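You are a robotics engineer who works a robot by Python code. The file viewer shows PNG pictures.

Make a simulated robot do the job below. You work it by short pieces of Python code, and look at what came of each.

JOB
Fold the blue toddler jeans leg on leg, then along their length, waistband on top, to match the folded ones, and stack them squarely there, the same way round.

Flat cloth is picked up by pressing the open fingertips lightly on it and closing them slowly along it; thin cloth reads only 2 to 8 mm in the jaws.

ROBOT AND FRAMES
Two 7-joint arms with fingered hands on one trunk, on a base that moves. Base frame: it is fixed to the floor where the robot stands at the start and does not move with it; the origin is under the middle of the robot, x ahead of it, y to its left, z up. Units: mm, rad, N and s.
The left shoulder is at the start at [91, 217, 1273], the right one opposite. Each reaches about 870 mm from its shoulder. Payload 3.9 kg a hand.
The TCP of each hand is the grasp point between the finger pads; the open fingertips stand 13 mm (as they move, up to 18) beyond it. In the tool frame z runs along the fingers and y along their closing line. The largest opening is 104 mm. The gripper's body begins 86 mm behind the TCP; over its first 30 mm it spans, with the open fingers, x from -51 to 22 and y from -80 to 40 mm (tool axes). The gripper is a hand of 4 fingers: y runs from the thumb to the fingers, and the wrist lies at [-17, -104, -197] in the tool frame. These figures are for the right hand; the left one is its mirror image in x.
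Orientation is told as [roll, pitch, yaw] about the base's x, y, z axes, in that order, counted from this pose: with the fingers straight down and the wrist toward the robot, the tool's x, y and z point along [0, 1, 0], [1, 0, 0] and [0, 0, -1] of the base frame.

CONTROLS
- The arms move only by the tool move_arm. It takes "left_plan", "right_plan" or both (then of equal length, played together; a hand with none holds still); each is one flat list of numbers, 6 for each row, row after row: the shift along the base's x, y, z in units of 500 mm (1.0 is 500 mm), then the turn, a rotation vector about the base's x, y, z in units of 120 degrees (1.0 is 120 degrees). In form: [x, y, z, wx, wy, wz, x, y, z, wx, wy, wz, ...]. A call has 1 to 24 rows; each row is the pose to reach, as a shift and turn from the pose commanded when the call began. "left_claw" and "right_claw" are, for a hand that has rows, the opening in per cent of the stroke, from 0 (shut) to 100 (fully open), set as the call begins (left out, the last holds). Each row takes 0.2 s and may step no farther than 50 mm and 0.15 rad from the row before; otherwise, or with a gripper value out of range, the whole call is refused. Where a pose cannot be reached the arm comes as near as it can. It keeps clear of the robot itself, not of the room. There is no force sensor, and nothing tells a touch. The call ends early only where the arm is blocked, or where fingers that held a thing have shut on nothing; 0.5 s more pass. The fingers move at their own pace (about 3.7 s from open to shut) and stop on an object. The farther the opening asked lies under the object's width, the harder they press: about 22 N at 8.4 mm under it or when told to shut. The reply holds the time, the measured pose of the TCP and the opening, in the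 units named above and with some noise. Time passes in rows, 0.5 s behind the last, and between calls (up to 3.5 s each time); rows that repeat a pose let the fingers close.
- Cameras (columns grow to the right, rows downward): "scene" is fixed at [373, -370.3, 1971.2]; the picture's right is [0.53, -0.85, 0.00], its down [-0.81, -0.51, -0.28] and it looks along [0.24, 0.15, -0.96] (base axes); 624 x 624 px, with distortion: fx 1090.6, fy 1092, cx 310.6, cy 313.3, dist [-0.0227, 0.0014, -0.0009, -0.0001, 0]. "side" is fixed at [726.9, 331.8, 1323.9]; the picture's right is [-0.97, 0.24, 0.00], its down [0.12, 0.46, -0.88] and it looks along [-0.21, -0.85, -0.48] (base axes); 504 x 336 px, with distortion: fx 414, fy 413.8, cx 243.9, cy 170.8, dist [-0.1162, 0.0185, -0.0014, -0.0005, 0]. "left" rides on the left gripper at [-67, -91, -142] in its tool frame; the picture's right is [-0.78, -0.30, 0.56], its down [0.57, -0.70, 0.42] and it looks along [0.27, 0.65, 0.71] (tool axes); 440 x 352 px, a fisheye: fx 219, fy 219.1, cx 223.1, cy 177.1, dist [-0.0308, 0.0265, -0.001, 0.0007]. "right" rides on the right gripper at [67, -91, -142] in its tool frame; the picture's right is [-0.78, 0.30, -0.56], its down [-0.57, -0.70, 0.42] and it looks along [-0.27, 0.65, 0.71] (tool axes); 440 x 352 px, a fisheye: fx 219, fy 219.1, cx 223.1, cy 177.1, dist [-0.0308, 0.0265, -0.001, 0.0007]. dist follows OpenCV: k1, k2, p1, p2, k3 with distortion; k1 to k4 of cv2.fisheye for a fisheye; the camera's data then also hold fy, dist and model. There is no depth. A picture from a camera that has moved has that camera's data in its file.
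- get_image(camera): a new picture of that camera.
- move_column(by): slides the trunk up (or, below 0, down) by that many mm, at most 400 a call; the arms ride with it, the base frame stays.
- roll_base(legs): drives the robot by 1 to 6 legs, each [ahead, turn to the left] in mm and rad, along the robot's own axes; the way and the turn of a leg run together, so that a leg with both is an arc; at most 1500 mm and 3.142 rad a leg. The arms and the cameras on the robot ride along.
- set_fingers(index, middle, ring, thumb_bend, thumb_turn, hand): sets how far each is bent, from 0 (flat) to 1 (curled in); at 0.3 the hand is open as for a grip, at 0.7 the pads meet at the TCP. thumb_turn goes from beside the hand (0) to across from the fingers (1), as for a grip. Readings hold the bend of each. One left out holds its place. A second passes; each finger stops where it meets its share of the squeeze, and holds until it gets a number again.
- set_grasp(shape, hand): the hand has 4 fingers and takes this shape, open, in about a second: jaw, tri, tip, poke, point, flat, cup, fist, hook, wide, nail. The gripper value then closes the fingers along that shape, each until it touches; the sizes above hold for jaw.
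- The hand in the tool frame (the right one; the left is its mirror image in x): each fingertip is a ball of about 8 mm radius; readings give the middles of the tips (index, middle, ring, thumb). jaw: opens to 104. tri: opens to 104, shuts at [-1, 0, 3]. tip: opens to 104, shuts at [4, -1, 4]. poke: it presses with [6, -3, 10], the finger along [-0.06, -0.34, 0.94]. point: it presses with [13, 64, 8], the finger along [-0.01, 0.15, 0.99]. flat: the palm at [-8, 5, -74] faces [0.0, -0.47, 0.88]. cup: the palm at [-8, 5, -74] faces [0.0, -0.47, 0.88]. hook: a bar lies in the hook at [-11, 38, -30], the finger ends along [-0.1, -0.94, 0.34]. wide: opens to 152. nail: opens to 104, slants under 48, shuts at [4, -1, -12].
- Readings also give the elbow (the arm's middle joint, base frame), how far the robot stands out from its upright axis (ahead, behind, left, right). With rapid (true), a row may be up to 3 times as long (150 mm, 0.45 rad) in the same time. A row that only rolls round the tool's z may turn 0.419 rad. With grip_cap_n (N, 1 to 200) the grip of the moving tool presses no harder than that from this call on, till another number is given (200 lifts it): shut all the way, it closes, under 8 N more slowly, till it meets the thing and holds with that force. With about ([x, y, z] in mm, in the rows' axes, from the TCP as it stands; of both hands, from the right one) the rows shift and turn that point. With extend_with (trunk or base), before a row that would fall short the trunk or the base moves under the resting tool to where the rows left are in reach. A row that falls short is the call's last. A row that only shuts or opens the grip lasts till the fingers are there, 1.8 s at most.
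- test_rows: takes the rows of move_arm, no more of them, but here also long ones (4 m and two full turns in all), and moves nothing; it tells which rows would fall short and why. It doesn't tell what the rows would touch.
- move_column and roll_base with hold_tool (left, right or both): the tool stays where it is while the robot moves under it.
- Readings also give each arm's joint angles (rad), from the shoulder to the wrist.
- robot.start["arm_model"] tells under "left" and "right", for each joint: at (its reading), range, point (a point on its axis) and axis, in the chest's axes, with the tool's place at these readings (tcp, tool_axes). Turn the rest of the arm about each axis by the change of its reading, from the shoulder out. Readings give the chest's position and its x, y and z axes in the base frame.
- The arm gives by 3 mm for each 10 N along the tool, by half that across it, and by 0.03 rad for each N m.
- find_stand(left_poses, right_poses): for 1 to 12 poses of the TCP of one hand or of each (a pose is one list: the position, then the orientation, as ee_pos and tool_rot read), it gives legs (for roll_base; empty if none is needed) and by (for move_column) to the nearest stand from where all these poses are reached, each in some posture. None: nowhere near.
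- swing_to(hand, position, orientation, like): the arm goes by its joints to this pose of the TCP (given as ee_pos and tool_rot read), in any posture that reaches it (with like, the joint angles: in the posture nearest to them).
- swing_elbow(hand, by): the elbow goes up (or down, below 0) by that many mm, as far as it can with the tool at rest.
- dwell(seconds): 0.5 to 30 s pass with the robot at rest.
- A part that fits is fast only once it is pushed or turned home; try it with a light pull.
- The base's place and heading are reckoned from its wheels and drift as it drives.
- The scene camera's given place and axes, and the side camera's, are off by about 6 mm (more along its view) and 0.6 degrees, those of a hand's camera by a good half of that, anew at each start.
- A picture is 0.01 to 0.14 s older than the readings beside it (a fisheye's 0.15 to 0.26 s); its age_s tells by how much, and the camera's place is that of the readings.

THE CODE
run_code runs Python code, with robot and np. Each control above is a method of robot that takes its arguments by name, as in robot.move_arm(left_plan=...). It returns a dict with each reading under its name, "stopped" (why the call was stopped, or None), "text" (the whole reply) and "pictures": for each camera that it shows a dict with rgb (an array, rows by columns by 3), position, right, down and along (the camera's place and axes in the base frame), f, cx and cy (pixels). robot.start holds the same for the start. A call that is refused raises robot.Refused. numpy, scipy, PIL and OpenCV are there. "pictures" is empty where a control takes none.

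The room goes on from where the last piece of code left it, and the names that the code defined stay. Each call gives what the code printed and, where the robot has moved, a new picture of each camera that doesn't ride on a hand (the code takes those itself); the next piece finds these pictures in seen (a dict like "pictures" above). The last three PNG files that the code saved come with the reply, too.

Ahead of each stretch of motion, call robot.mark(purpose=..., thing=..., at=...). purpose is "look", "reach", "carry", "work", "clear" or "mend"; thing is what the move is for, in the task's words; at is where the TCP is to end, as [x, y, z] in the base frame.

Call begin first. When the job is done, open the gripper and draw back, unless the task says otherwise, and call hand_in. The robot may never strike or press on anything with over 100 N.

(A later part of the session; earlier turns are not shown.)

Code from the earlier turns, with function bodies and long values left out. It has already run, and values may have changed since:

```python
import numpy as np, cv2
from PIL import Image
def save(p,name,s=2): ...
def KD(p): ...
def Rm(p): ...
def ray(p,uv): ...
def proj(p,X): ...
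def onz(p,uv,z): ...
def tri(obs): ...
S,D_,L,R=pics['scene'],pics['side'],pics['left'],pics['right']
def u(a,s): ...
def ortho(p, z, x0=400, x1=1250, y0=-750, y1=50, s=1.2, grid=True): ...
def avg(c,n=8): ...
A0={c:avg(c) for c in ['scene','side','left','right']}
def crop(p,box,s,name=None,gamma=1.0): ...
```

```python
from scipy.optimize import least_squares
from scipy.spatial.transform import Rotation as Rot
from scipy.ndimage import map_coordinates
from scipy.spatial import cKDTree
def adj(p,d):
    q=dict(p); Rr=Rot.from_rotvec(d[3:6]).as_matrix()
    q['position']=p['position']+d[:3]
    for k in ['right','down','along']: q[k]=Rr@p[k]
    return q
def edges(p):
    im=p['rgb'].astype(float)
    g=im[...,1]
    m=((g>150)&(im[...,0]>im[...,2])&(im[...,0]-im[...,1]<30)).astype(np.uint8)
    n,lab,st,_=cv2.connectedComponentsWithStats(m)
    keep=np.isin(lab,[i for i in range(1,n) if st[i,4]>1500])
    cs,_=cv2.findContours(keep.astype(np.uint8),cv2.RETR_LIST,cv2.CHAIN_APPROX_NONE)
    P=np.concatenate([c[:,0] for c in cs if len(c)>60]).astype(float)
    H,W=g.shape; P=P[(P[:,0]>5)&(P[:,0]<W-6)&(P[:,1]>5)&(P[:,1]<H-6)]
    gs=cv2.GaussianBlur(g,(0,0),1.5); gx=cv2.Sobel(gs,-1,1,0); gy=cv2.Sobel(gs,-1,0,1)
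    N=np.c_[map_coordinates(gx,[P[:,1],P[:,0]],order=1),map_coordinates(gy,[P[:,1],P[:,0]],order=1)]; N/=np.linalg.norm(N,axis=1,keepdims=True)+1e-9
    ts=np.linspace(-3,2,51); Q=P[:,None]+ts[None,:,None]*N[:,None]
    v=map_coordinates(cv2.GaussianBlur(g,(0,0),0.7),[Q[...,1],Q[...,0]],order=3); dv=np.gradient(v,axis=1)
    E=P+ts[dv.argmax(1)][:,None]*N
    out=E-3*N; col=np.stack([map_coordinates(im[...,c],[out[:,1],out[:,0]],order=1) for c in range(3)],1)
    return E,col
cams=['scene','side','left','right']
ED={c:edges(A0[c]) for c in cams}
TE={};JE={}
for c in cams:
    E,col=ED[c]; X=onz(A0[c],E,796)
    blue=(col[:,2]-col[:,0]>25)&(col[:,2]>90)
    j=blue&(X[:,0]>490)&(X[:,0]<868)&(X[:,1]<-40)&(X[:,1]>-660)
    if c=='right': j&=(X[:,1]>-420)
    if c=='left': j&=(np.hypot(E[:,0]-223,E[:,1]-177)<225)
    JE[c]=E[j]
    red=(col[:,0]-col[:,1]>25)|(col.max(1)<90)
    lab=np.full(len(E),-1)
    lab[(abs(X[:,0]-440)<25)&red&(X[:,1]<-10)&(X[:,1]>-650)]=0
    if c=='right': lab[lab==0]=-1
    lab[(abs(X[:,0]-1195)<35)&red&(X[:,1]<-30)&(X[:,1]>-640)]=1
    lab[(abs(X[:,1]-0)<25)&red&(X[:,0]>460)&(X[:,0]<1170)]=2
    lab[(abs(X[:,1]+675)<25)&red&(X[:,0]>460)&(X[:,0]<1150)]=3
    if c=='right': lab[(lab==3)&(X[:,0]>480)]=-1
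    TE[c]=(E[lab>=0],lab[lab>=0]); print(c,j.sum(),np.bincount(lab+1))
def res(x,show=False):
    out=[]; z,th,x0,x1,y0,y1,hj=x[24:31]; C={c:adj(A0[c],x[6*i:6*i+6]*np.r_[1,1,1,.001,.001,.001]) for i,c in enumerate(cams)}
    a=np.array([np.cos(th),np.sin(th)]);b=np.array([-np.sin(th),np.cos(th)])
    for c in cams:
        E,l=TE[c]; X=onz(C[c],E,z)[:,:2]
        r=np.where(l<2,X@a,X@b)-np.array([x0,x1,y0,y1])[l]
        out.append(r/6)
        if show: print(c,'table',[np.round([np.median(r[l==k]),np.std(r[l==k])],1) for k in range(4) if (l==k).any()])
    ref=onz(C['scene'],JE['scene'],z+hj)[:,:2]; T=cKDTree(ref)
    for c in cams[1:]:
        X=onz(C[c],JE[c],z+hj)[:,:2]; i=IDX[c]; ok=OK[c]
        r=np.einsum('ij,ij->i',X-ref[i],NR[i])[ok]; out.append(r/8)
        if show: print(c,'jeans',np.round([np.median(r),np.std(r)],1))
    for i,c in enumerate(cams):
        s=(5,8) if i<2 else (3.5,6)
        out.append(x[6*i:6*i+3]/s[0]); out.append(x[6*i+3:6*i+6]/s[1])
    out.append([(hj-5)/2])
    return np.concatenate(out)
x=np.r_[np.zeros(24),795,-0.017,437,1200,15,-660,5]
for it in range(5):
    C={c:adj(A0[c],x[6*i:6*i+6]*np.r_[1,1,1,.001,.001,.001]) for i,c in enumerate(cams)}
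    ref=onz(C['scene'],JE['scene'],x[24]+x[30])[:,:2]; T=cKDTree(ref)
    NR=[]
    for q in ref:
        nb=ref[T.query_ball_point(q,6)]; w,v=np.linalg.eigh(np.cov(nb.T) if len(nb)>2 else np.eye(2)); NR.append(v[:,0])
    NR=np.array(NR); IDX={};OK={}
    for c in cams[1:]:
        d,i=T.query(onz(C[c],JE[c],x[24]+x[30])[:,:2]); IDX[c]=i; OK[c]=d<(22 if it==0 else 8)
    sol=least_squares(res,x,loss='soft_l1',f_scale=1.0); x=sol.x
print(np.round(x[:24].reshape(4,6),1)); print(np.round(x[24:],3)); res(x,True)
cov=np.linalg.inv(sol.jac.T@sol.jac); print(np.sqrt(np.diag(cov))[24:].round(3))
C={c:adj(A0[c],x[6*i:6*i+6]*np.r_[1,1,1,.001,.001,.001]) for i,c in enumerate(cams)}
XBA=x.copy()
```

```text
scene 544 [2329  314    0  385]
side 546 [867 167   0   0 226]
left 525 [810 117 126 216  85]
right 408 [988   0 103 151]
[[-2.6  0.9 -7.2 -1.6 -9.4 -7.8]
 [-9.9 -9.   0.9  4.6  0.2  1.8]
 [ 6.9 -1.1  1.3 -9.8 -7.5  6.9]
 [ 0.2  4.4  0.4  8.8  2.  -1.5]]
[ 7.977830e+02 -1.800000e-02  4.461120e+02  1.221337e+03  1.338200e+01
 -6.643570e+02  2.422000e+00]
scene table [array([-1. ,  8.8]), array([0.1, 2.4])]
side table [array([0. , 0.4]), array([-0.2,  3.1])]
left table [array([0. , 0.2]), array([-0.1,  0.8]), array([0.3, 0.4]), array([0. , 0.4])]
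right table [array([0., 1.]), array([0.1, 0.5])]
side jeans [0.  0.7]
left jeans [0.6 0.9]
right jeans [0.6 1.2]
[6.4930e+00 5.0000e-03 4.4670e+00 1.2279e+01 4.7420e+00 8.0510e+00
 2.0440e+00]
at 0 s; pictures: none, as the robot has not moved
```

```python
def cp(a,box,s): return np.array(box[:2])+u(a,s)
sc=lambda a:(C['scene'],cp(a,(504,110),6)); sd=lambda a:(C['side'],cp(a,(0,175),9)); lf=lambda a:(C['left'],cp(a,(300,35),10)); rt=lambda a:(C['right'],cp(a,(200,75),9))
np.set_printoptions(precision=1,suppress=True,linewidth=160)
print('top near-left',tri([sc([170,715]),sd([685,625]),lf([405,680]),rt([195,270])]))
print('bot near-left',tri([sc([102,745]),sd([718,725]),lf([408,765]),rt([142,300])]))
print('waist near',tri([sd([505,105]),lf([735,190])]))
print('waist far',tri([sd([105,188]),lf([508,102]),rt([695,405])]))
print('cufffold near top',tri([sd([712,140]),lf([850,305])]))
print('cufffold near bot',tri([sd([772,235]),lf([866,398])]))
print('cuff corner top',tri([sc([655,965]),sd([706,335]),lf([650,480]),rt([420,440])]))
print('cuff corner bot',tri([sc([568,1008]),sd([755,430]),lf([655,555])]))
print('far-left top',tri([sc([520,110]),lf([88,450]),rt([300,112])]))
print('far-left top2',tri([sc([465,155]),sd([55,705])]))
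print('hip step',tri([sc([410,820]),sd([680,475])]))
print('band seam near',tri([sd([503,150]),lf([700,220])]))
z=800
for n,a in [('wfar',[615,93]),('wnear',[121,789]),('crotch',[854,742]),('yoke',[523,540]),('bandfar',[695,145]),('bandnear',[203,850])]:
    print(n,onz(C['scene'],cp(a,(140,150),4.5),z))
for n,a in [('farcuff out',[113,180]),('farcuff mid',[190,186]),('farcuff in',[278,170]),('nearcuff out',[688,118]),('hipnear',[880,585]),('hipfar',[57,705])]:
    print(n,onz(C['side'],cp(a,(80,140),4.5),z))
Image.fromarray(ortho(C['left'],845,820,1120,-620,-280,3)).save('a.png')
Image.fromarray(ortho(C['side'],845,820,1120,-620,-280,3)).save('b.png')
Image.fromarray(ortho(C['right'],0,-100,700,-700,300,1)).save('c.png')
```

```text
top near-left (array([ 883.2, -353.2,  826. ]), [array([-1.8, -1.1]), array([-0.1, -0.2]), array([-0.3,  0.4]), array([0.9, 0.6])])
bot near-left (array([ 879.9, -345.3,  803.9]), [array([-1.8, -0.1]), array([-0.1, -0.2]), array([-0.5, -0.2]), array([0.5, 0.6])])
waist near (array([ 946.5, -564.2,  840.4]), [array([0.3, 0.4]), array([-0.1, -0.4])])
waist far (array([1047. , -559.2,  832.6]), [array([1. , 0.3]), array([-1. ,  0.4]), array([0.9, 0.3])])
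cufffold near top (array([ 895.1, -554.5,  828.5]), [array([0.3, 0.4]), array([-0.1, -0.4])])
cufffold near bot (array([ 884.3, -546.4,  803.5]), [array([0.1, 0.1]), array([-0. , -0.1])])
cuff corner top (array([ 884.7, -452.1,  831.4]), [array([-2. , -1.8]), array([1. , 1.4]), array([-0.2, -0.2]), array([1.5, 0.4])])
cuff corner bot (array([ 878.5, -446.1,  810.7]), [array([ 0.2, -1.1]), array([0.2, 0.1]), array([0.3, 0.1])])
far-left top (array([1028.4, -352.5,  825.3]), [array([-2. , -0.6]), array([-0.4,  0.6]), array([1.1, 0.5])])
far-left top2 (array([1013.7, -350.1,  827.7]), [array([ 0.1, -0.1]), array([0.1, 0. ])])
hip step (array([ 887.5, -403.5,  829.4]), [array([ 0.5, -0.7]), array([0.5, 0.1])])
band seam near (array([ 945.3, -545.7,  838.5]), [array([0.1, 0.1]), array([-0. , -0.1])])
wfar [[803.5 -67.4 800. ]]
wnear [[581.1 -62.1 800. ]]
crotch [[ 686.  -210.3  800. ]]
yoke [[ 687.9 -112.2  800. ]]
bandfar [[801.9 -92.7 800. ]]
bandnear [[578.6 -88.  800. ]]
farcuff out [[ 844.6 -645.8  800. ]]
farcuff mid [[ 801.  -628.3  800. ]]
farcuff in [[ 751.3 -635.2  800. ]]
nearcuff out [[ 509.2 -641.2  800. ]]
hipnear [[ 521.3 -223.9  800. ]]
hipfar [[ 848.8 -230.7  800. ]]
at 0 s; pictures: a.png, b.png, c.png
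```

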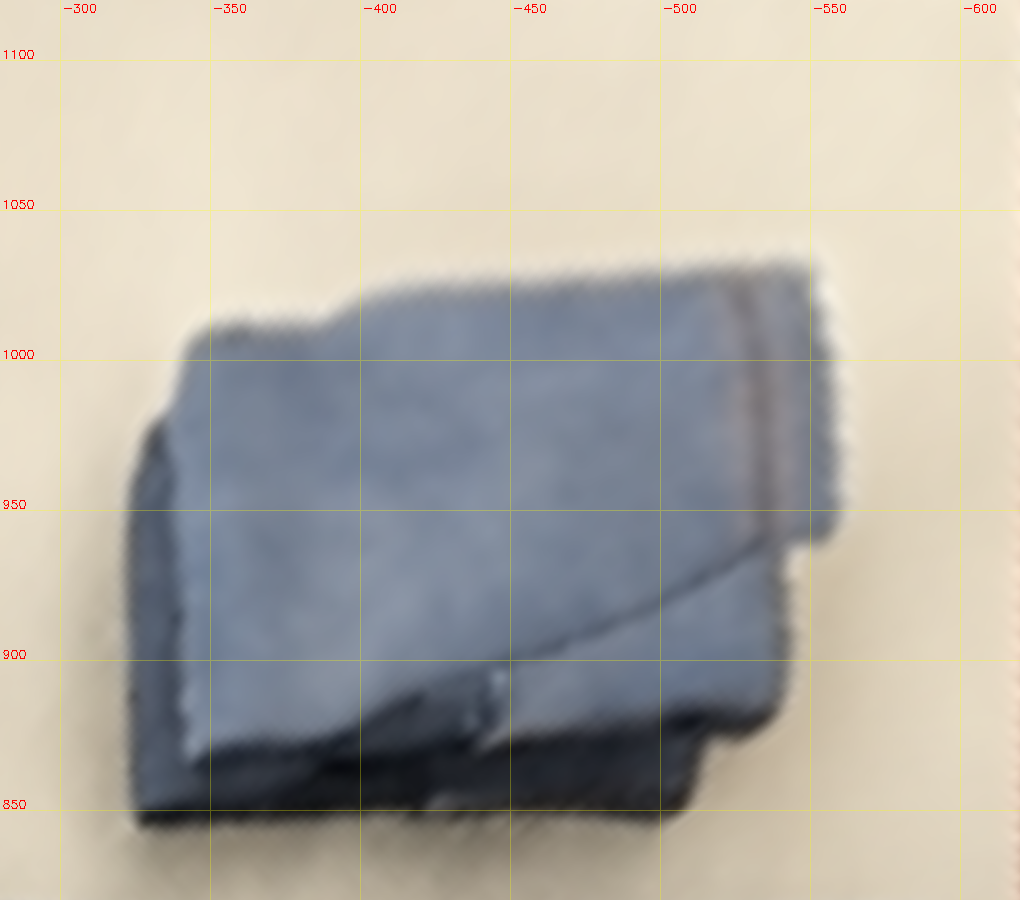

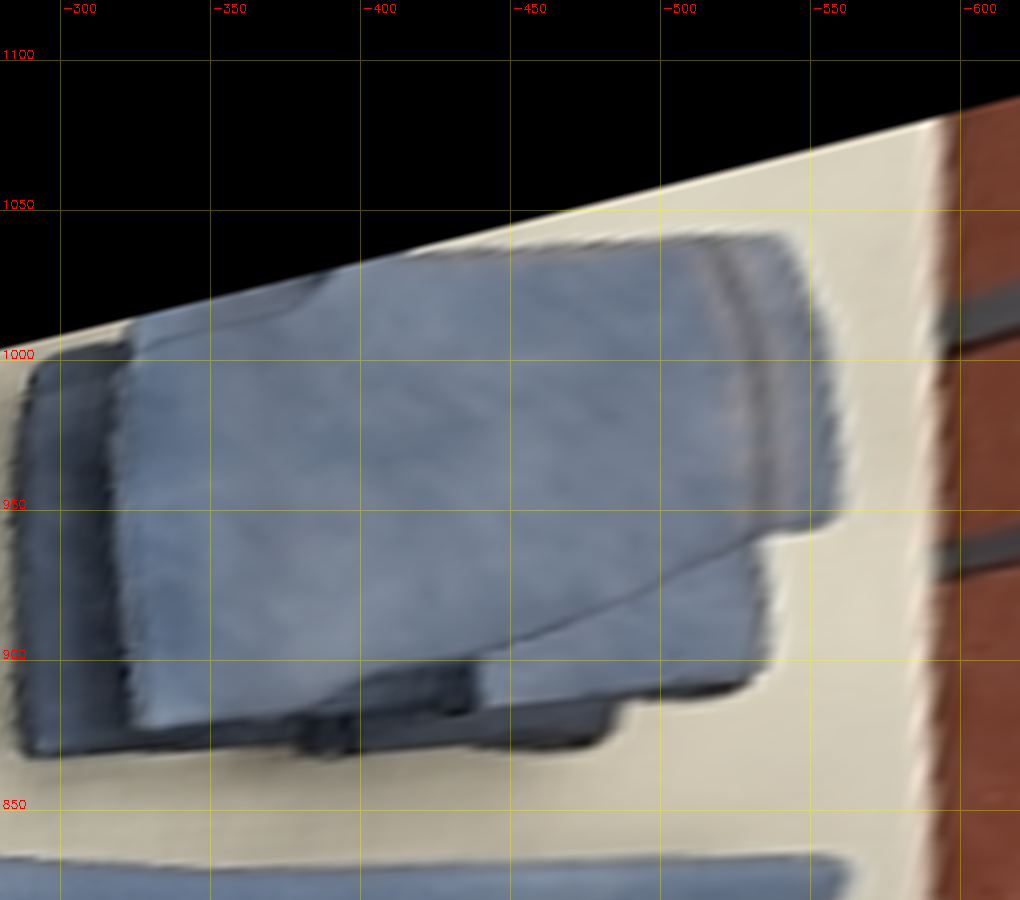

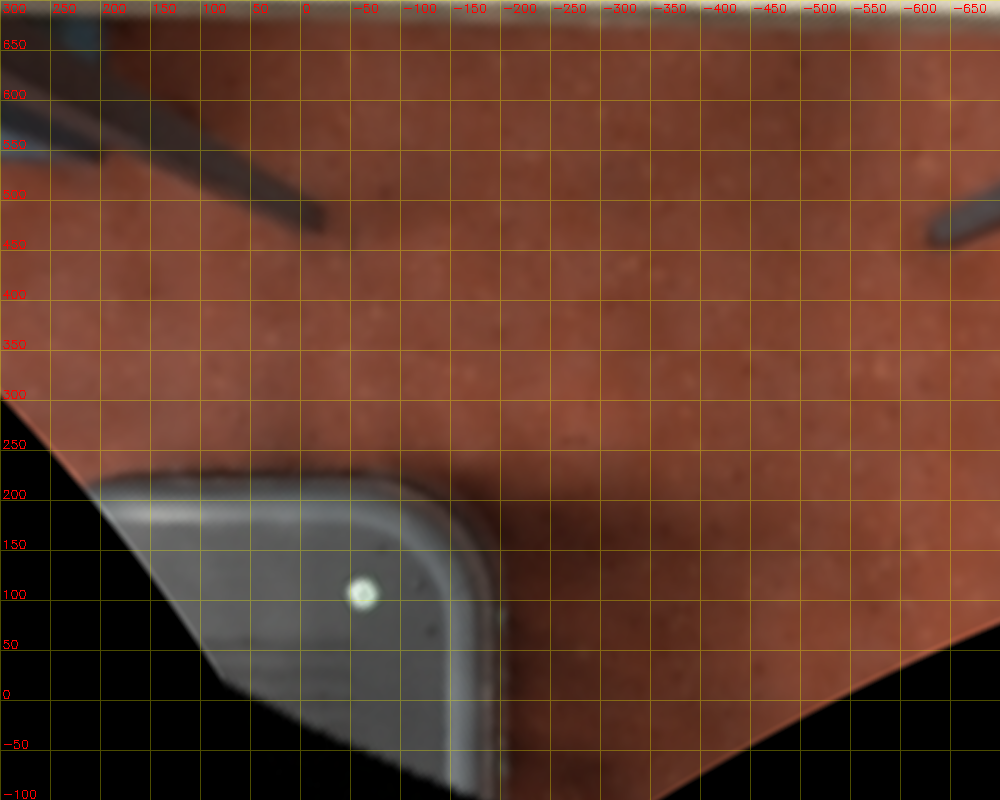

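```python
AM=robot.start['arm_model']
R0=np.array([[0,1,0],[1,0,0],[0,0,-1.]]).T
def rpy2R(r): return Rot.from_euler('xyz',r).as_matrix()@R0
def R2rpy(Rr): return Rot.from_matrix(Rr@R0.T).as_euler('xyz')
def fk(h,q):
    m=AM[h]; Rr=np.eye(3); t=np.zeros(3); pts=[]
    for i in range(7):
        a=np.array(m['axis'][i]);a/=np.linalg.norm(a); p=np.array(m['point'][i])
        pts.append(Rr@p+t)
        Ri=Rot.from_rotvec(a*(q[i]-m['at'][i])).as_matrix()
        t=t+Rr@(p-Ri@p); Rr=Rr@Ri
    return Rr@np.array(m['tcp'])+t, Rr@np.array(m['tool_axes']).T, np.array(pts)
def ik(h,P,Rt,q0,w=0.02):
    rg=np.array(AM[h]['range']); lo=rg[:,0]+.05;hi=rg[:,1]-.05
    def f(q):
        p,Rr,_=fk(h,q); return np.r_[(p-P),200*Rot.from_matrix(Rr@Rt.T).as_rotvec(),w*10*(q-q0)]
    s=least_squares(f,np.clip(q0,lo+1e-3,hi-1e-3),bounds=(lo,hi),max_nfev=60); return s.x,np.linalg.norm(s.fun[:6])
def ori(yaw,tilt=0,roll=0):
    # tilt>0: fingertips point toward the finger side (+tool y)
    return Rot.from_euler('z',yaw,degrees=True).as_matrix()@Rot.from_euler('y',-tilt,degrees=True).as_matrix()@Rot.from_euler('x',roll,degrees=True).as_matrix()@R0
def pose(P,*a): return list(map(float,P))+list(map(float,R2rpy(ori(*a))))
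LP=[pose([810,-120,810],0),pose([570,-120,815],0,30),pose([630,-75,812],-90),pose([630,-490,830],-90,-45),pose([600,-295,815],-90),pose([965,-360,860],-90)]
RP=[pose([830,-600,810],0),pose([525,-600,815],0,30),pose([560,-625,812],90),pose([560,-360,820],90,-45),pose([600,-485,815],90),pose([965,-550,860],90)]
r=robot.find_stand(left_poses=LP,right_poses=RP); print(r if not isinstance(r,dict) else {k:v for k,v in r.items() if k!='pictures'})
```

```text
{'stopped': None, 'text': 'legs: [[0.0, -0.695], [585.8, 0.0], [0.0, 0.433]]\nby: 0.0', 'legs': [[0.0, -0.695], [585.8, 0.0], [0.0, 0.433]], 'by': 0.0}
at 0 s; pictures: scene, side
```

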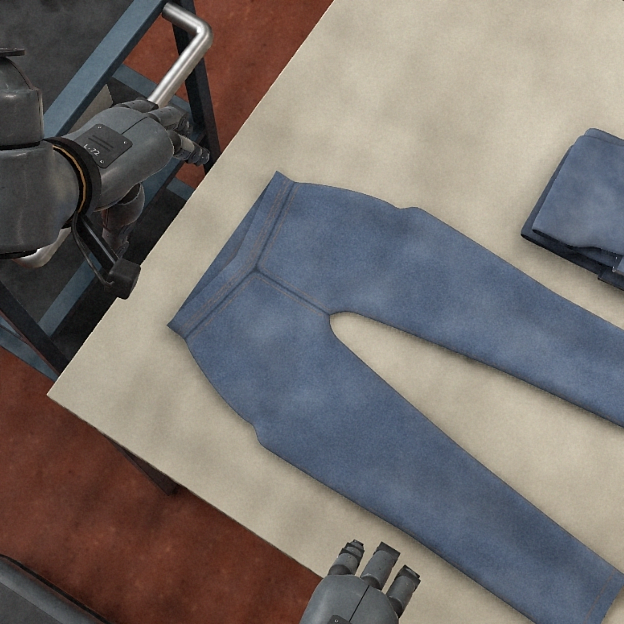

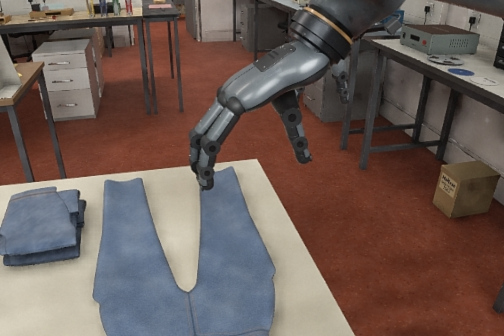

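```python
rng=np.random.default_rng(0)
def best(h,P,Rt,ch,n=8):
    rg=np.array(AM[h]['range']); sols=[]
    for k in range(n):
        q0=np.array(AM[h]['at']) if k==0 else rng.uniform(rg[:,0]+.3,rg[:,1]-.3)
        q,e=ik(h,np.array(P)-ch,Rt,q0,w=0.005)
        sols.append((e>1,-np.min(np.minimum(q-rg[:,0],rg[:,1]-q)) if e<=1 else e,q))
    sols.sort(key=lambda s:s[:2]); return sols[0]
import time
t=time.time()
for bx,by,cz in [(180,-340,1150),(240,-340,1150),(280,-350,1150),(280,-350,1253)]:
    print(bx,by,cz)
    for h,PP in [('left',LP),('right',RP)]:
        print('  ',h,[ ('X%.0f'%s[1] if s[0] else '%.2f'%-s[1]) for s in [best(h,p[:3],rpy2R(p[3:]),np.array([bx,by,cz]),5) for p in PP]])
print(time.time()-t)
```

```text
180 -340 1150
   left ['0.73', '0.05', '0.83', 'X74', '0.55', 'X61']
   right ['0.78', '0.16', '0.61', '0.45', '0.59', 'X56']
240 -340 1150
   left ['0.67', '0.07', '0.32', '0.15', '0.32', 'X21']
   right ['0.60', '0.10', '0.41', '0.07', '0.45', 'X16']
280 -350 1150
   left ['0.56', 'X37', '0.22', '0.44', '0.13', '0.22']
   right ['0.40', '0.14', '0.29', 'X4', '0.31', '0.59']
280 -350 1253
   left ['0.60', 'X11', '0.78', '0.17', '0.56', 'X11']
   right ['0.68', '0.42', '0.57', '0.42', '0.56', 'X10']
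14.612744092941284
at 0 s; pictures: none, as the robot has not moved
```

```python
np.set_printoptions(precision=2,suppress=True,linewidth=170)
def chain(h,poses,ch,q0,show=True):
    rg=np.array(AM[h]['range']); mid=rg.mean(1); q=np.array(q0); out=[]
    for P,Rt in poses:
        q,e=ik(h,np.array(P)-ch,Rt,q+0.15*(mid-q),w=0.01)
        m=np.minimum(q-rg[:,0],rg[:,1]-q); out.append((e,m.min(),m.argmin(),q.copy(),fk(h,q)[2][3]+ch))
    return out
def interp(keys,n=5):
    o=[]
    for (P0,Ra),(P1,Rb) in zip(keys[:-1],keys[1:]):
        rv=Rot.from_matrix(Rb@Ra.T).as_rotvec()
        for s in np.linspace(0,1,n+1)[1:]: o.append((np.array(P0)*(1-s)+np.array(P1)*s,Rot.from_rotvec(rv*s).as_matrix()@Ra))
    return o
for bx,by,cz in [(100,-350,1253),(150,-350,1253),(150,-350,1150),(200,-350,1253)]:
    ch=np.array([bx,by,cz]); print(ch)
    for h,keys in [('left',[([810,-120,810],ori(0)),([680,-120,900],ori(0,15)),([570,-120,815],ori(0,30)),([630,-75,812],ori(-90)),([630,-280,960],ori(-90,-25)),([630,-490,830],ori(-90,-45))]),
                   ('right',[([830,-600,810],ori(0)),([680,-600,940],ori(0,15)),([525,-600,815],ori(0,30)),([560,-625,812],ori(90)),([560,-490,900],ori(90,-25)),([560,-360,820],ori(90,-45))])]:
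        p0,r0,_=fk(h,AM[h]['at']); o=chain(h,interp([(p0+ch,r0)]+keys),ch,AM[h]['at'])
        for e,m,j,q,el in o[4::5]: print('  ',h,'%.0f %.2f j%d'%(e,m,j),q,el.round())
```

```text
[ 100 -350 1253]
   left 0 0.41 j6 [ 1.1   0.77 -1.49  0.86 -1.86  0.5  -2.59] [ 431.    6. 1180.]
   left 0 0.12 j4 [ 0.9   1.32 -1.24  1.93 -2.74  0.78 -1.75] [ 329.  123. 1232.]
   left 17 0.05 j4 [-0.47  0.5  -0.08  1.95 -2.81  0.28 -2.95] [  60.    5. 1017.]
   left 4 0.05 j2 [ 1.58  0.81 -2.52  1.17 -2.81 -0.86 -2.2 ] [ 452.   -7. 1290.]
   left 56 0.05 j2 [ 2.25  0.43 -2.52  1.67 -2.81 -0.44 -1.59] [ 426. -165. 1446.]
   left 101 0.05 j2 [ 2.25 -0.33 -2.52  1.24 -2.81 -0.43 -1.07] [ 374. -349. 1347.]
   right 216 0.05 j1 [-1.1   2.52  0.42  1.83  0.16 -0.23  2.27] [ 328. -766. 1386.]
   right 30 0.05 j0 [-1.1   2.52  0.41  1.97 -0.18 -0.49  2.55] [ 327. -766. 1386.]
   right 104 0.05 j0 [-1.1   2.52  0.03  2.21 -0.71 -0.84  2.91] [ 321. -774. 1382.]
   right 123 0.05 j0 [-1.1   2.52  0.3   1.96 -1.99 -0.27  2.95] [ 326. -769. 1385.]
   right 81 0.05 j0 [-1.1   2.52  0.63  1.97 -0.78  0.41  1.9 ] [ 330. -762. 1390.]
   right 225 0.05 j0 [-1.1   2.52  0.74  2.11 -1.23  0.35  2.39] [ 331. -759. 1392.]
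[ 150 -350 1253]
   left 0 0.74 j6 [ 1.13  0.93 -1.57  1.17 -2.09  0.52 -2.26] [ 466.   41. 1205.]
   left 0 0.05 j4 [ 0.65  1.39 -1.03  2.11 -2.81  0.85 -1.76] [ 339.  140. 1220.]
   left 18 0.05 j4 [-0.63  0.52 -0.07  2.05 -2.81  0.21 -2.95] [  66.    3. 1040.]
   left 10 0.05 j2 [ 1.62  0.94 -2.52  1.39 -2.81 -0.74 -2.29] [ 484.   22. 1308.]
   left 40 0.05 j2 [ 2.4   0.33 -2.52  1.86 -2.81 -0.35 -1.47] [ 448. -203. 1473.]
   left 78 0.05 j1 [ 2.25 -0.35 -2.52  1.23 -2.81 -0.51 -1.01] [ 422. -352. 1342.]
   right 185 0.05 j0 [-1.1   2.52  0.39  1.87  0.09 -0.24  2.34] [ 377. -767. 1386.]
   right 7 0.05 j0 [-1.1   2.52  0.35  2.09 -0.22 -0.64  2.58] [ 376. -767. 1385.]
   right 0 0.32 j0 [-0.84  0.15 -0.16  1.98 -1.23  0.04  1.3 ] [  13. -587. 1042.]
   right 0 0.95 j3 [ 0.25  1.27 -0.82  1.57 -1.12  0.96  1.44] [ 289. -840. 1158.]
   right 0 0.52 j6 [ 0.85  1.11 -1.12  1.9  -1.75  1.21  2.49] [ 409. -793. 1188.]
   right 0 0.20 j6 [ 1.09  0.41 -1.42  1.39 -2.    1.42  2.8 ] [ 498. -611. 1141.]
[ 150 -350 1150]
   left 0 0.66 j6 [ 1.21  1.11 -1.45  1.39 -2.    0.7  -2.34] [ 447.   72. 1147.]
   left 0 0.29 j3 [ 0.95  1.6  -1.1   2.23 -2.48  0.87 -1.83] [ 327.  145. 1192.]
   left 8 0.05 j4 [-0.69  0.48  0.06  2.38 -2.81  0.49 -2.95] [ 48.  -7. 944.]
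   left 49 0.05 j2 [ 1.77  1.11 -2.52  1.48 -2.81 -0.89 -2.25] [ 452.   49. 1250.]
   left 54 0.05 j2 [ 2.67  0.36 -2.52  1.9  -2.81 -0.54 -1.35] [ 381. -212. 1423.]
   left 47 0.05 j1 [ 2.45 -0.35 -2.52  1.19 -2.81 -0.79 -0.91] [ 391. -364. 1276.]
   right 112 0.05 j1 [-1.1   2.52  0.51  1.85  0.45 -0.25  1.99] [ 379. -764. 1285.]
   right 0 0.20 j3 [-0.75  2.26  0.3   2.31  0.22 -0.62  2.04] [ 307. -803. 1298.]
   right 0 0.15 j3 [-0.51  1.47 -0.66  2.36 -1.02 -0.9   2.1 ] [ 167. -857. 1111.]
   right 0 0.73 j3 [ 0.26  1.5  -0.72  1.78 -1.01  1.01  1.56] [ 279. -857. 1121.]
   right 0 0.47 j6 [ 1.    1.21 -1.02  2.   -1.56  1.35  2.53] [ 412. -801. 1133.]
   right 0 0.13 j6 [ 1.3   0.53 -1.41  1.56 -1.79  1.51  2.88] [ 519. -624. 1107.]
[ 200 -350 1253]
   left 0 0.57 j4 [ 1.1   1.05 -1.56  1.43 -2.3   0.59 -2.04] [ 494.   69. 1216.]
   left 1 0.05 j4 [-0.26  0.71 -0.06  2.22 -2.81  0.95 -2.69] [ 224.   59. 1034.]
   left 19 0.05 j4 [-0.79  0.54 -0.06  2.12 -2.81  0.12 -2.95] [  76.   -0. 1070.]
   left 18 0.05 j2 [ 1.62  1.06 -2.52  1.58 -2.81 -0.64 -2.39] [ 513.   49. 1317.]
   left 15 0.05 j2 [ 2.5   0.26 -2.52  1.97 -2.81 -0.34 -1.38] [ 475. -228. 1486.]
   left 69 0.05 j1 [ 2.23 -0.35 -2.5   1.24 -2.81 -0.58 -0.98] [ 474. -352. 1339.]
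   right 155 0.05 j0 [-1.1   2.52  0.36  1.92  0.   -0.27  2.41] [ 427. -767. 1385.]
   right 0 0.07 j0 [-1.09  2.44  0.28  2.24 -0.28 -0.77  2.54] [ 410. -782. 1383.]
   right 0 0.38 j0 [-0.77  0.95 -0.49  2.03 -1.56 -0.58  2.23] [ 109. -784. 1126.]
   right 0 0.48 j2 [ 1.1   1.53 -2.09  1.84 -0.4   0.52  0.95] [ 390. -842. 1277.]
   right 0 0.36 j6 [ 1.32  1.23 -1.7   2.07 -1.63  0.89  2.65] [ 479. -789. 1281.]
   right 0 0.06 j6 [ 1.08  0.44 -1.46  1.55 -2.03  1.44  2.94] [ 545. -620. 1138.]
at 0 s; pictures: none, as the robot has not moved
```

```python
for n,a in [('bench leg',(364,168)),('bench leg2',(343,148)),('box',(450,217)),('box2',(433,202)),('dark thing',(497,310)),('other table leg',(63,178)),('cab',(95,117))]:
    print(n,onz(C['side'],a,0).round())
KL=[([810,-120,810],ori(0)),([680,-120,900],ori(0,15)),([570,-120,815],ori(0,30)),([630,-75,812],ori(-90)),([630,-280,960],ori(-90,-25)),([630,-490,830],ori(-90,-45)),([600,-295,815],ori(-90))]
KR=[([830,-600,810],ori(0)),([680,-600,940],ori(0,15)),([525,-600,815],ori(0,30)),([560,-625,812],ori(90)),([560,-490,900],ori(90,-25)),([560,-360,820],ori(90,-45)),([600,-485,815],ori(90))]
for bx,by,cz in [(150,-365,1253),(190,-365,1253),(170,-365,1180)]:
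    ch=np.array([bx,by,cz]); print(ch)
    for h,keys,q0 in [('left',KL,[.8,.6,-.8,1.2,.7,-.5,.3]),('right',KR,[.8,.6,-.8,1.2,.7,-.5,.3])]:
        o=chain(h,[keys[0]]*3+interp(keys),ch,q0)
        for e,m,j,q,el in o[2::5]: print('  ',h,'%.0f %.2f j%d'%(e,m,j),q,el.round())
```

```text
bench leg [[ -671. -1867.     0.]]
bench leg2 [[ -670. -2191.     0.]]
box [[ -872. -1212.     0.]]
box2 [[ -873. -1374.     0.]]
dark thing [[-621. -557.    0.]]
other table leg [[ 1315. -2210.     0.]]
cab [[ 1182. -3306.     0.]]
[ 150 -365 1253]
   left 0 1.08 j1 [ 0.49  0.68 -0.73  1.4   0.41 -0.88  0.75] [ 379.   11. 1059.]
   left 0 0.39 j3 [-0.05  0.92 -0.54  2.13 -0.02 -0.9   1.03] [ 233.   80. 1065.]
   left 0 0.57 j3 [-0.41  0.98 -0.66  1.94 -1.18 -0.63  2.  ] [ 140.   85. 1088.]
   left 0 0.98 j5 [ 0.52  1.18 -1.02  1.29 -1.01  1.03  1.36] [ 345.  104. 1155.]
   left 0 0.52 j6 [ 1.21  0.95 -1.29  1.65 -1.55  1.24  2.48] [ 474.   23. 1233.]
   left 0 0.20 j1 [ 1.35 -0.2  -1.57  0.43 -1.65  1.31  2.49] [ 474. -289. 1170.]
   left 0 0.96 j3 [ 0.8   0.96 -1.33  1.55 -1.27  0.71  1.94] [ 417.   53. 1146.]
   right 0 1.01 j1 [ 0.54  0.61 -0.72  1.3   0.41 -0.88  0.71] [ 395. -721. 1057.]
   right 0 0.29 j3 [-0.02  0.9  -0.49  2.22  0.05 -1.02  0.96] [ 240. -807. 1063.]
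   right 0 0.51 j3 [-0.49  1.04 -0.7   2.01 -1.28 -0.71  2.08] [ 124. -822. 1107.]
   right 0 0.92 j3 [ 0.33  1.3  -0.93  1.6  -1.08  0.89  1.46] [ 300. -855. 1167.]
   right 0 0.47 j6 [ 0.91  1.08 -1.18  1.89 -1.74  1.19  2.53] [ 422. -799. 1192.]
   right 0 0.19 j6 [ 1.11  0.36 -1.43  1.34 -1.99  1.42  2.81] [ 501. -611. 1142.]
   right 0 0.96 j3 [ 0.63  1.03 -1.13  1.55 -1.3   0.82  1.84] [ 380. -805. 1134.]
[ 190 -365 1253]
   left 0 0.93 j3 [ 0.39  0.77 -0.76  1.58  0.37 -0.9   0.85] [ 390.   37. 1061.]
   left 0 0.28 j3 [-0.14  1.06 -0.58  2.23 -0.11 -0.88  1.19] [ 251.  102. 1096.]
   left 0 0.51 j3 [-0.43  1.11 -0.75  2.   -1.26 -0.75  2.14] [ 181.  104. 1118.]
   left 0 1.02 j5 [ 0.37  1.25 -0.91  1.44 -1.05  0.99  1.39] [ 352.  119. 1159.]
   left 0 0.43 j6 [ 1.11  0.99 -1.19  1.8  -1.63  1.28  2.58] [ 499.   38. 1219.]
   left 0 0.31 j1 [ 1.33 -0.09 -1.54  0.72 -1.74  1.34  2.68] [ 528. -260. 1169.]
   left 0 0.82 j3 [ 0.73  1.02 -1.3   1.69 -1.39  0.68  2.04] [ 436.   69. 1144.]
   right 0 1.02 j3 [ 0.44  0.7  -0.74  1.5   0.37 -0.91  0.8 ] [ 405. -748. 1055.]
   right 0 0.18 j3 [-0.14  1.02 -0.5   2.33 -0.02 -1.    1.08] [ 252. -828. 1089.]
   right 0 0.46 j3 [-0.5   1.15 -0.81  2.05 -1.35 -0.84  2.19] [ 169. -838. 1133.]
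   right 0 0.41 j2 [ 1.17  1.48 -2.15  1.84 -0.36  0.49  0.95] [ 396. -850. 1277.]
   right 0 0.34 j6 [ 1.29  1.17 -1.65  2.03 -1.63  0.93  2.66] [ 480. -794. 1270.]
   right 0 0.08 j6 [ 1.09  0.39 -1.45  1.48 -2.02  1.44  2.92] [ 537. -619. 1136.]
   right 0 0.82 j3 [ 0.55  1.1  -1.12  1.7  -1.36  0.77  1.9 ] [ 398. -820. 1138.]
[ 170 -365 1180]
   left 0 0.83 j3 [ 0.5   0.86 -0.73  1.68  0.51 -1.03  0.83] [ 391.   51. 1018.]
   left 0 0.17 j3 [-0.07  1.06 -0.43  2.35  0.12 -1.05  1.04] [ 251.  105. 1027.]
   left 0 0.28 j3 [-0.5   1.2  -0.61  2.23 -1.02 -0.75  1.92] [ 159.  117. 1073.]
   left 0 0.96 j5 [ 0.51  1.38 -0.96  1.54 -0.97  1.04  1.47] [ 342.  128. 1130.]
   left 0 0.45 j6 [ 1.28  1.02 -1.2   1.77 -1.47  1.36  2.55] [ 487.   34. 1189.]
   left 0 0.32 j6 [ 1.51 -0.   -1.59  0.81 -1.55  1.39  2.68] [ 527. -252. 1148.]
   left 0 0.73 j3 [ 0.9   1.12 -1.33  1.78 -1.28  0.74  2.11] [ 432.   77. 1119.]
   right 0 0.92 j3 [ 0.55  0.78 -0.72  1.59  0.5  -1.04  0.79] [ 407. -762. 1012.]
   right 0 0.10 j3 [-0.03  0.93 -0.34  2.41  0.2  -1.21  0.89] [ 260. -815.  999.]
   right 0 0.22 j3 [-0.52  1.33 -0.74  2.29 -1.13 -0.89  2.06] [ 166. -860. 1105.]
   right 0 0.69 j3 [ 0.24  1.49 -0.78  1.82 -1.04  0.92  1.56] [ 296. -872. 1144.]
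   right 0 0.40 j6 [ 0.95  1.17 -1.05  2.04 -1.65  1.32  2.6 ] [ 434. -812. 1146.]
   right 0 0.09 j6 [ 1.2   0.45 -1.38  1.55 -1.9   1.53  2.91] [ 532. -627. 1102.]
   right 0 0.73 j3 [ 0.67  1.19 -1.08  1.79 -1.3   0.86  1.99] [ 389. -829. 1101.]
at 0 s; pictures: none, as the robot has not moved
```

```python
def show(r):
    print('stopped',r['stopped'],'t',r['t'])
    for h in ['left','right']:
        print(h,r[h+'_ee_pos'],r[h+'_tool_rot'],'w',r[h+'_gripper_width'],'q',r[h+'_joint angles'],'bend',r[h+'_bend'])
    print('base',r['robot x, y, heading'],'chest',r['chest position'])
robot.mark(purpose='reach',thing='blue toddler jeans',at=[820,-360,900])
a=np.arctan2(-365,158)
r=robot.roll_base(legs=[[0,float(a)],[float(np.hypot(365,158)),0],[0,float(-a-0.01)]])
show(r); LAST=r
A1={c:avg(c,5) for c in ['scene','side','left','right']}
save(A1['left'],'left.png',2.5); save(A1['right'],'right.png',2.5)
```

```text
stopped None t 8.4
left [775.8, -436.9, 1103.9] [0.002, 0.005, -0.03] w 103.7 q [1.567, 0.574, -1.194, 1.363, -2.086, 1.381, -2.018] bend [0.3, 0.3, 0.3, 0.3, 0.98]
right [558.9, -745.3, 1052.5] [-0.009, 0.0, -0.019] w 103.7 q [0.408, 2.503, -1.021, 2.302, -0.792, 0.159, 2.887] bend [0.3, 0.3, 0.3, 0.3, 0.98]
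base [164.6, -353.1, -0.022] chest [164.1, -353.5, 1253.5]
at 8 s; pictures: scene, side, left.png, right.png
```

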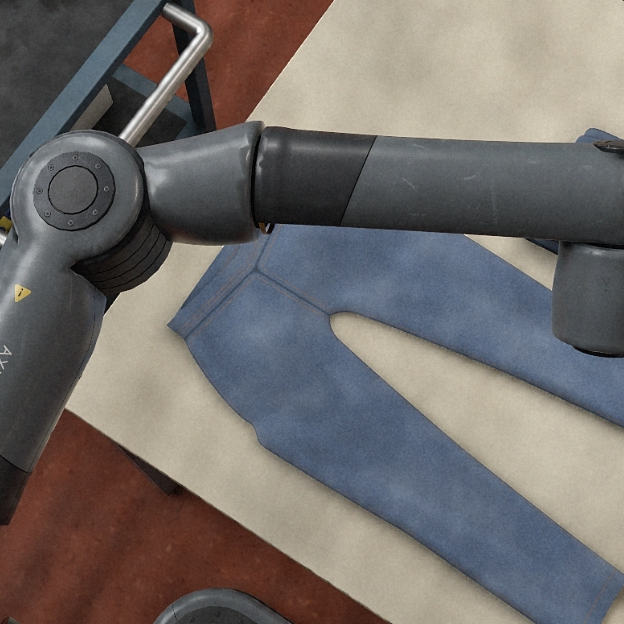

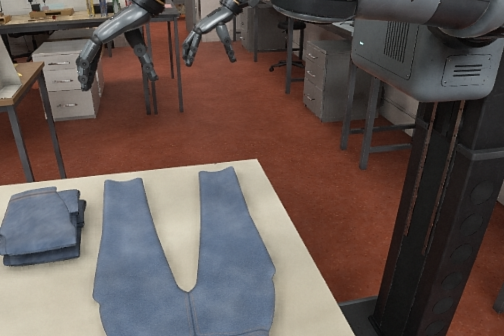

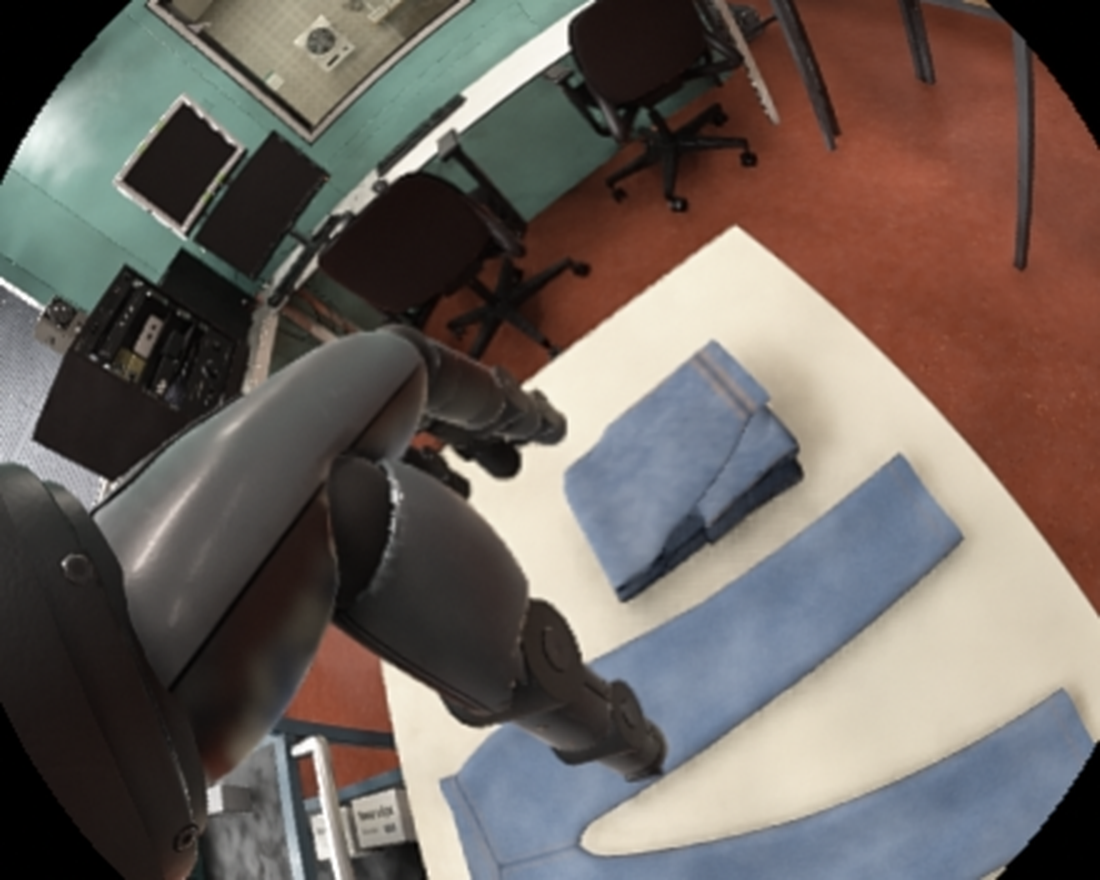

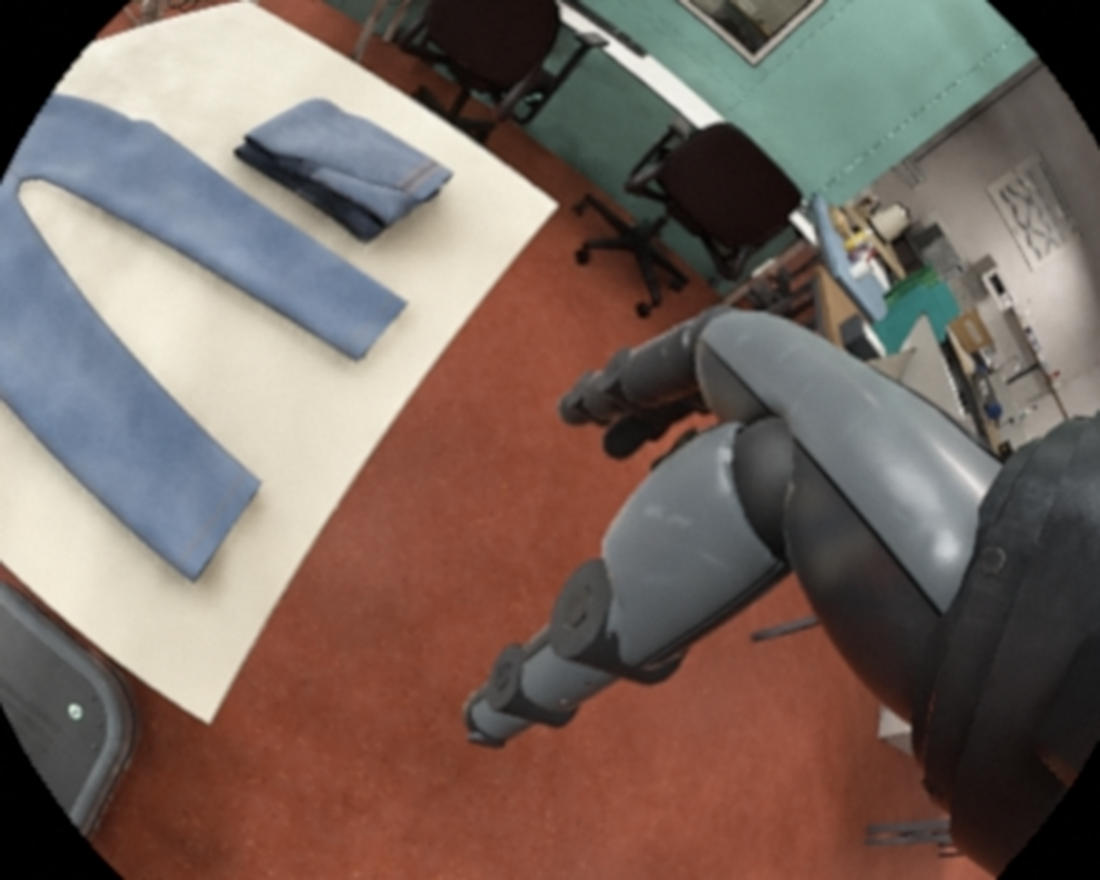

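```python
def chest(r):
    return np.array(r['chest position']),np.array(r['chest axes']).T
print(LAST['chest axes'])
cP,cR=chest(LAST)
def ikw(h,P,Rt,q0,w=0.01):
    return ik(h,cR.T@(np.array(P)-cP),cR.T@Rt,np.array(q0),w)
def fkw(h,q):
    p,Rr,pts=fk(h,q); return cP+cR@p,cR@Rr,cP+pts@cR.T
HL=[795,-125,950];HR=[815,-590,950]
QH={}
for h,P in [('left',HL),('right',HR)]:
    q,e=ikw(h,P,ori(0),[.55,.75,-.72,1.6,.45,-1.0,.75]); QH[h]=q; print(h,q,e)
    q0=np.array(LAST[h+'_joint angles'])
    for s in np.linspace(0,1,9):
        p,Rr,pts=fkw(h,q0*(1-s)+q*s); print('  ',p.round(),np.degrees(R2rpy(Rr)).round(),'elbow',pts[3].round(),'wrist',pts[5].round())
```

```text
[[0.9997, -0.0224, 0.0001], [0.0224, 0.9997, 0.0006], [-0.0001, -0.0006, 1.0]]
left [ 0.48  0.89 -0.6   1.85  0.55 -1.22  0.82] 2.106548048344911e-05
   [ 776. -437. 1103.] [ 0.  0. -2.] elbow [ 546.  -99. 1298.] wrist [ 673. -417. 1301.]
   [ 722. -523. 1121.] [-37.  19.   2.] elbow [ 543.  -75. 1264.] wrist [ 669. -392. 1294.]
   [ 708. -562. 1200.] [-79.  45.  -6.] elbow [ 534.  -53. 1231.] wrist [ 671. -361. 1289.]
   [ 749. -535. 1283.] [-153.   60.  -53.] elbow [ 520.  -30. 1200.] wrist [ 679. -323. 1282.]
   [ 825. -451. 1315.] [141.  38. -91.] elbow [ 502.   -9. 1172.] wrist [ 689. -280. 1268.]
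   [ 893. -342. 1273.] [105.   6. -90.] elbow [ 479.   12. 1147.] wrist [ 698. -235. 1247.]
   [ 916. -240. 1173.] [ 69. -19. -68.] elbow [ 452.   31. 1127.] wrist [ 703. -189. 1219.]
   [ 880. -166. 1053.] [ 27. -22. -31.] elbow [ 422.   49. 1110.] wrist [ 701. -146. 1184.]
   [ 795. -125.  950.] [ 0. -0. -0.] elbow [ 390.   66. 1098.] wrist [ 690. -108. 1147.]
right [ 0.59  0.82 -0.65  1.72  0.57 -1.19  0.76] 1.5969197812722243e-05
   [ 559. -745. 1053.] [-0. -0. -1.] elbow [ 187. -771. 1466.] wrist [ 454. -758. 1250.]
   [ 636. -719. 1073.] [  2. -13.   5.] elbow [ 207. -811. 1426.] wrist [ 492. -753. 1240.]
   [ 703. -706. 1097.] [  1. -25.   6.] elbow [ 232. -840. 1380.] wrist [ 528. -745. 1230.]
   [ 757. -705. 1113.] [  1. -33.   3.] elbow [ 259. -858. 1330.] wrist [ 564. -734. 1221.]
   [ 799. -709. 1113.] [  1. -36.  -3.] elbow [ 289. -863. 1278.] wrist [ 598. -720. 1210.]
   [ 827. -710. 1091.] [  1. -34.  -8.] elbow [ 319. -855. 1227.] wrist [ 630. -702. 1197.]
   [ 840. -694. 1050.] [ -0. -26. -10.] elbow [ 349. -835. 1179.] wrist [ 660. -678. 1182.]
   [ 836. -655.  998.] [ -1. -14.  -8.] elbow [ 376. -804. 1136.] wrist [ 688. -647. 1165.]
   [ 815. -590.  950.] [-0. -0.  0.] elbow [ 400. -762. 1100.] wrist [ 710. -607. 1147.]
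at 8 s; pictures: none, as the robot has not moved
```

```python
robot.mark(purpose='reach',thing='far leg of the blue toddler jeans, at the cuff',at=HR)
try:
    r=robot.swing_to(hand='right',position=HR,orientation=[0,0,0],like=[float(v) for v in QH['right']]); show(r); LAST=r
except robot.Refused as e: print('R refused',e)
robot.mark(purpose='reach',thing='far leg of the blue toddler jeans, at the waist',at=HL)
try:
    r=robot.swing_to(hand='left',position=HL,orientation=[0,0,0],like=[float(v) for v in QH['left']]); show(r); LAST=r
except robot.Refused as e: print('L refused',e)
A2={c:avg(c,5) for c in ['scene','side','left','right']}
save(A2['left'],'left.png',2.5); save(A2['right'],'right.png',2.5)
```

```text
stopped None t 12.0
left [775.9, -436.9, 1103.7] [0.002, 0.005, -0.031] w 103.7 q [1.569, 0.574, -1.192, 1.363, -2.086, 1.382, -2.018] bend [0.3, 0.3, 0.3, 0.3, 0.98]
right [815.0, -590.7, 949.4] [0.0, 0.0, -0.002] w 103.7 q [0.574, 0.799, -0.63, 1.723, 0.559, -1.203, 0.745] bend [0.3, 0.3, 0.3, 0.3, 0.98]
base [164.6, -353.0, -0.022] chest [164.3, -353.0, 1252.8]
stopped None t 16.1
left [794.7, -125.1, 949.4] [-0.004, 0.003, 0.0] w 103.7 q [0.469, 0.871, -0.585, 1.848, 0.545, -1.225, 0.803] bend [0.3, 0.3, 0.3, 0.3, 0.98]
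right [815.3, -590.5, 949.8] [0.0, 0.0, -0.002] w 103.7 q [0.574, 0.799, -0.63, 1.721, 0.559, -1.201, 0.745] bend [0.3, 0.3, 0.3, 0.3, 0.98]
base [164.6, -353.1, -0.022] chest [164.4, -352.9, 1253.8]
at 16 s; pictures: scene, side, left.png, right.png
```

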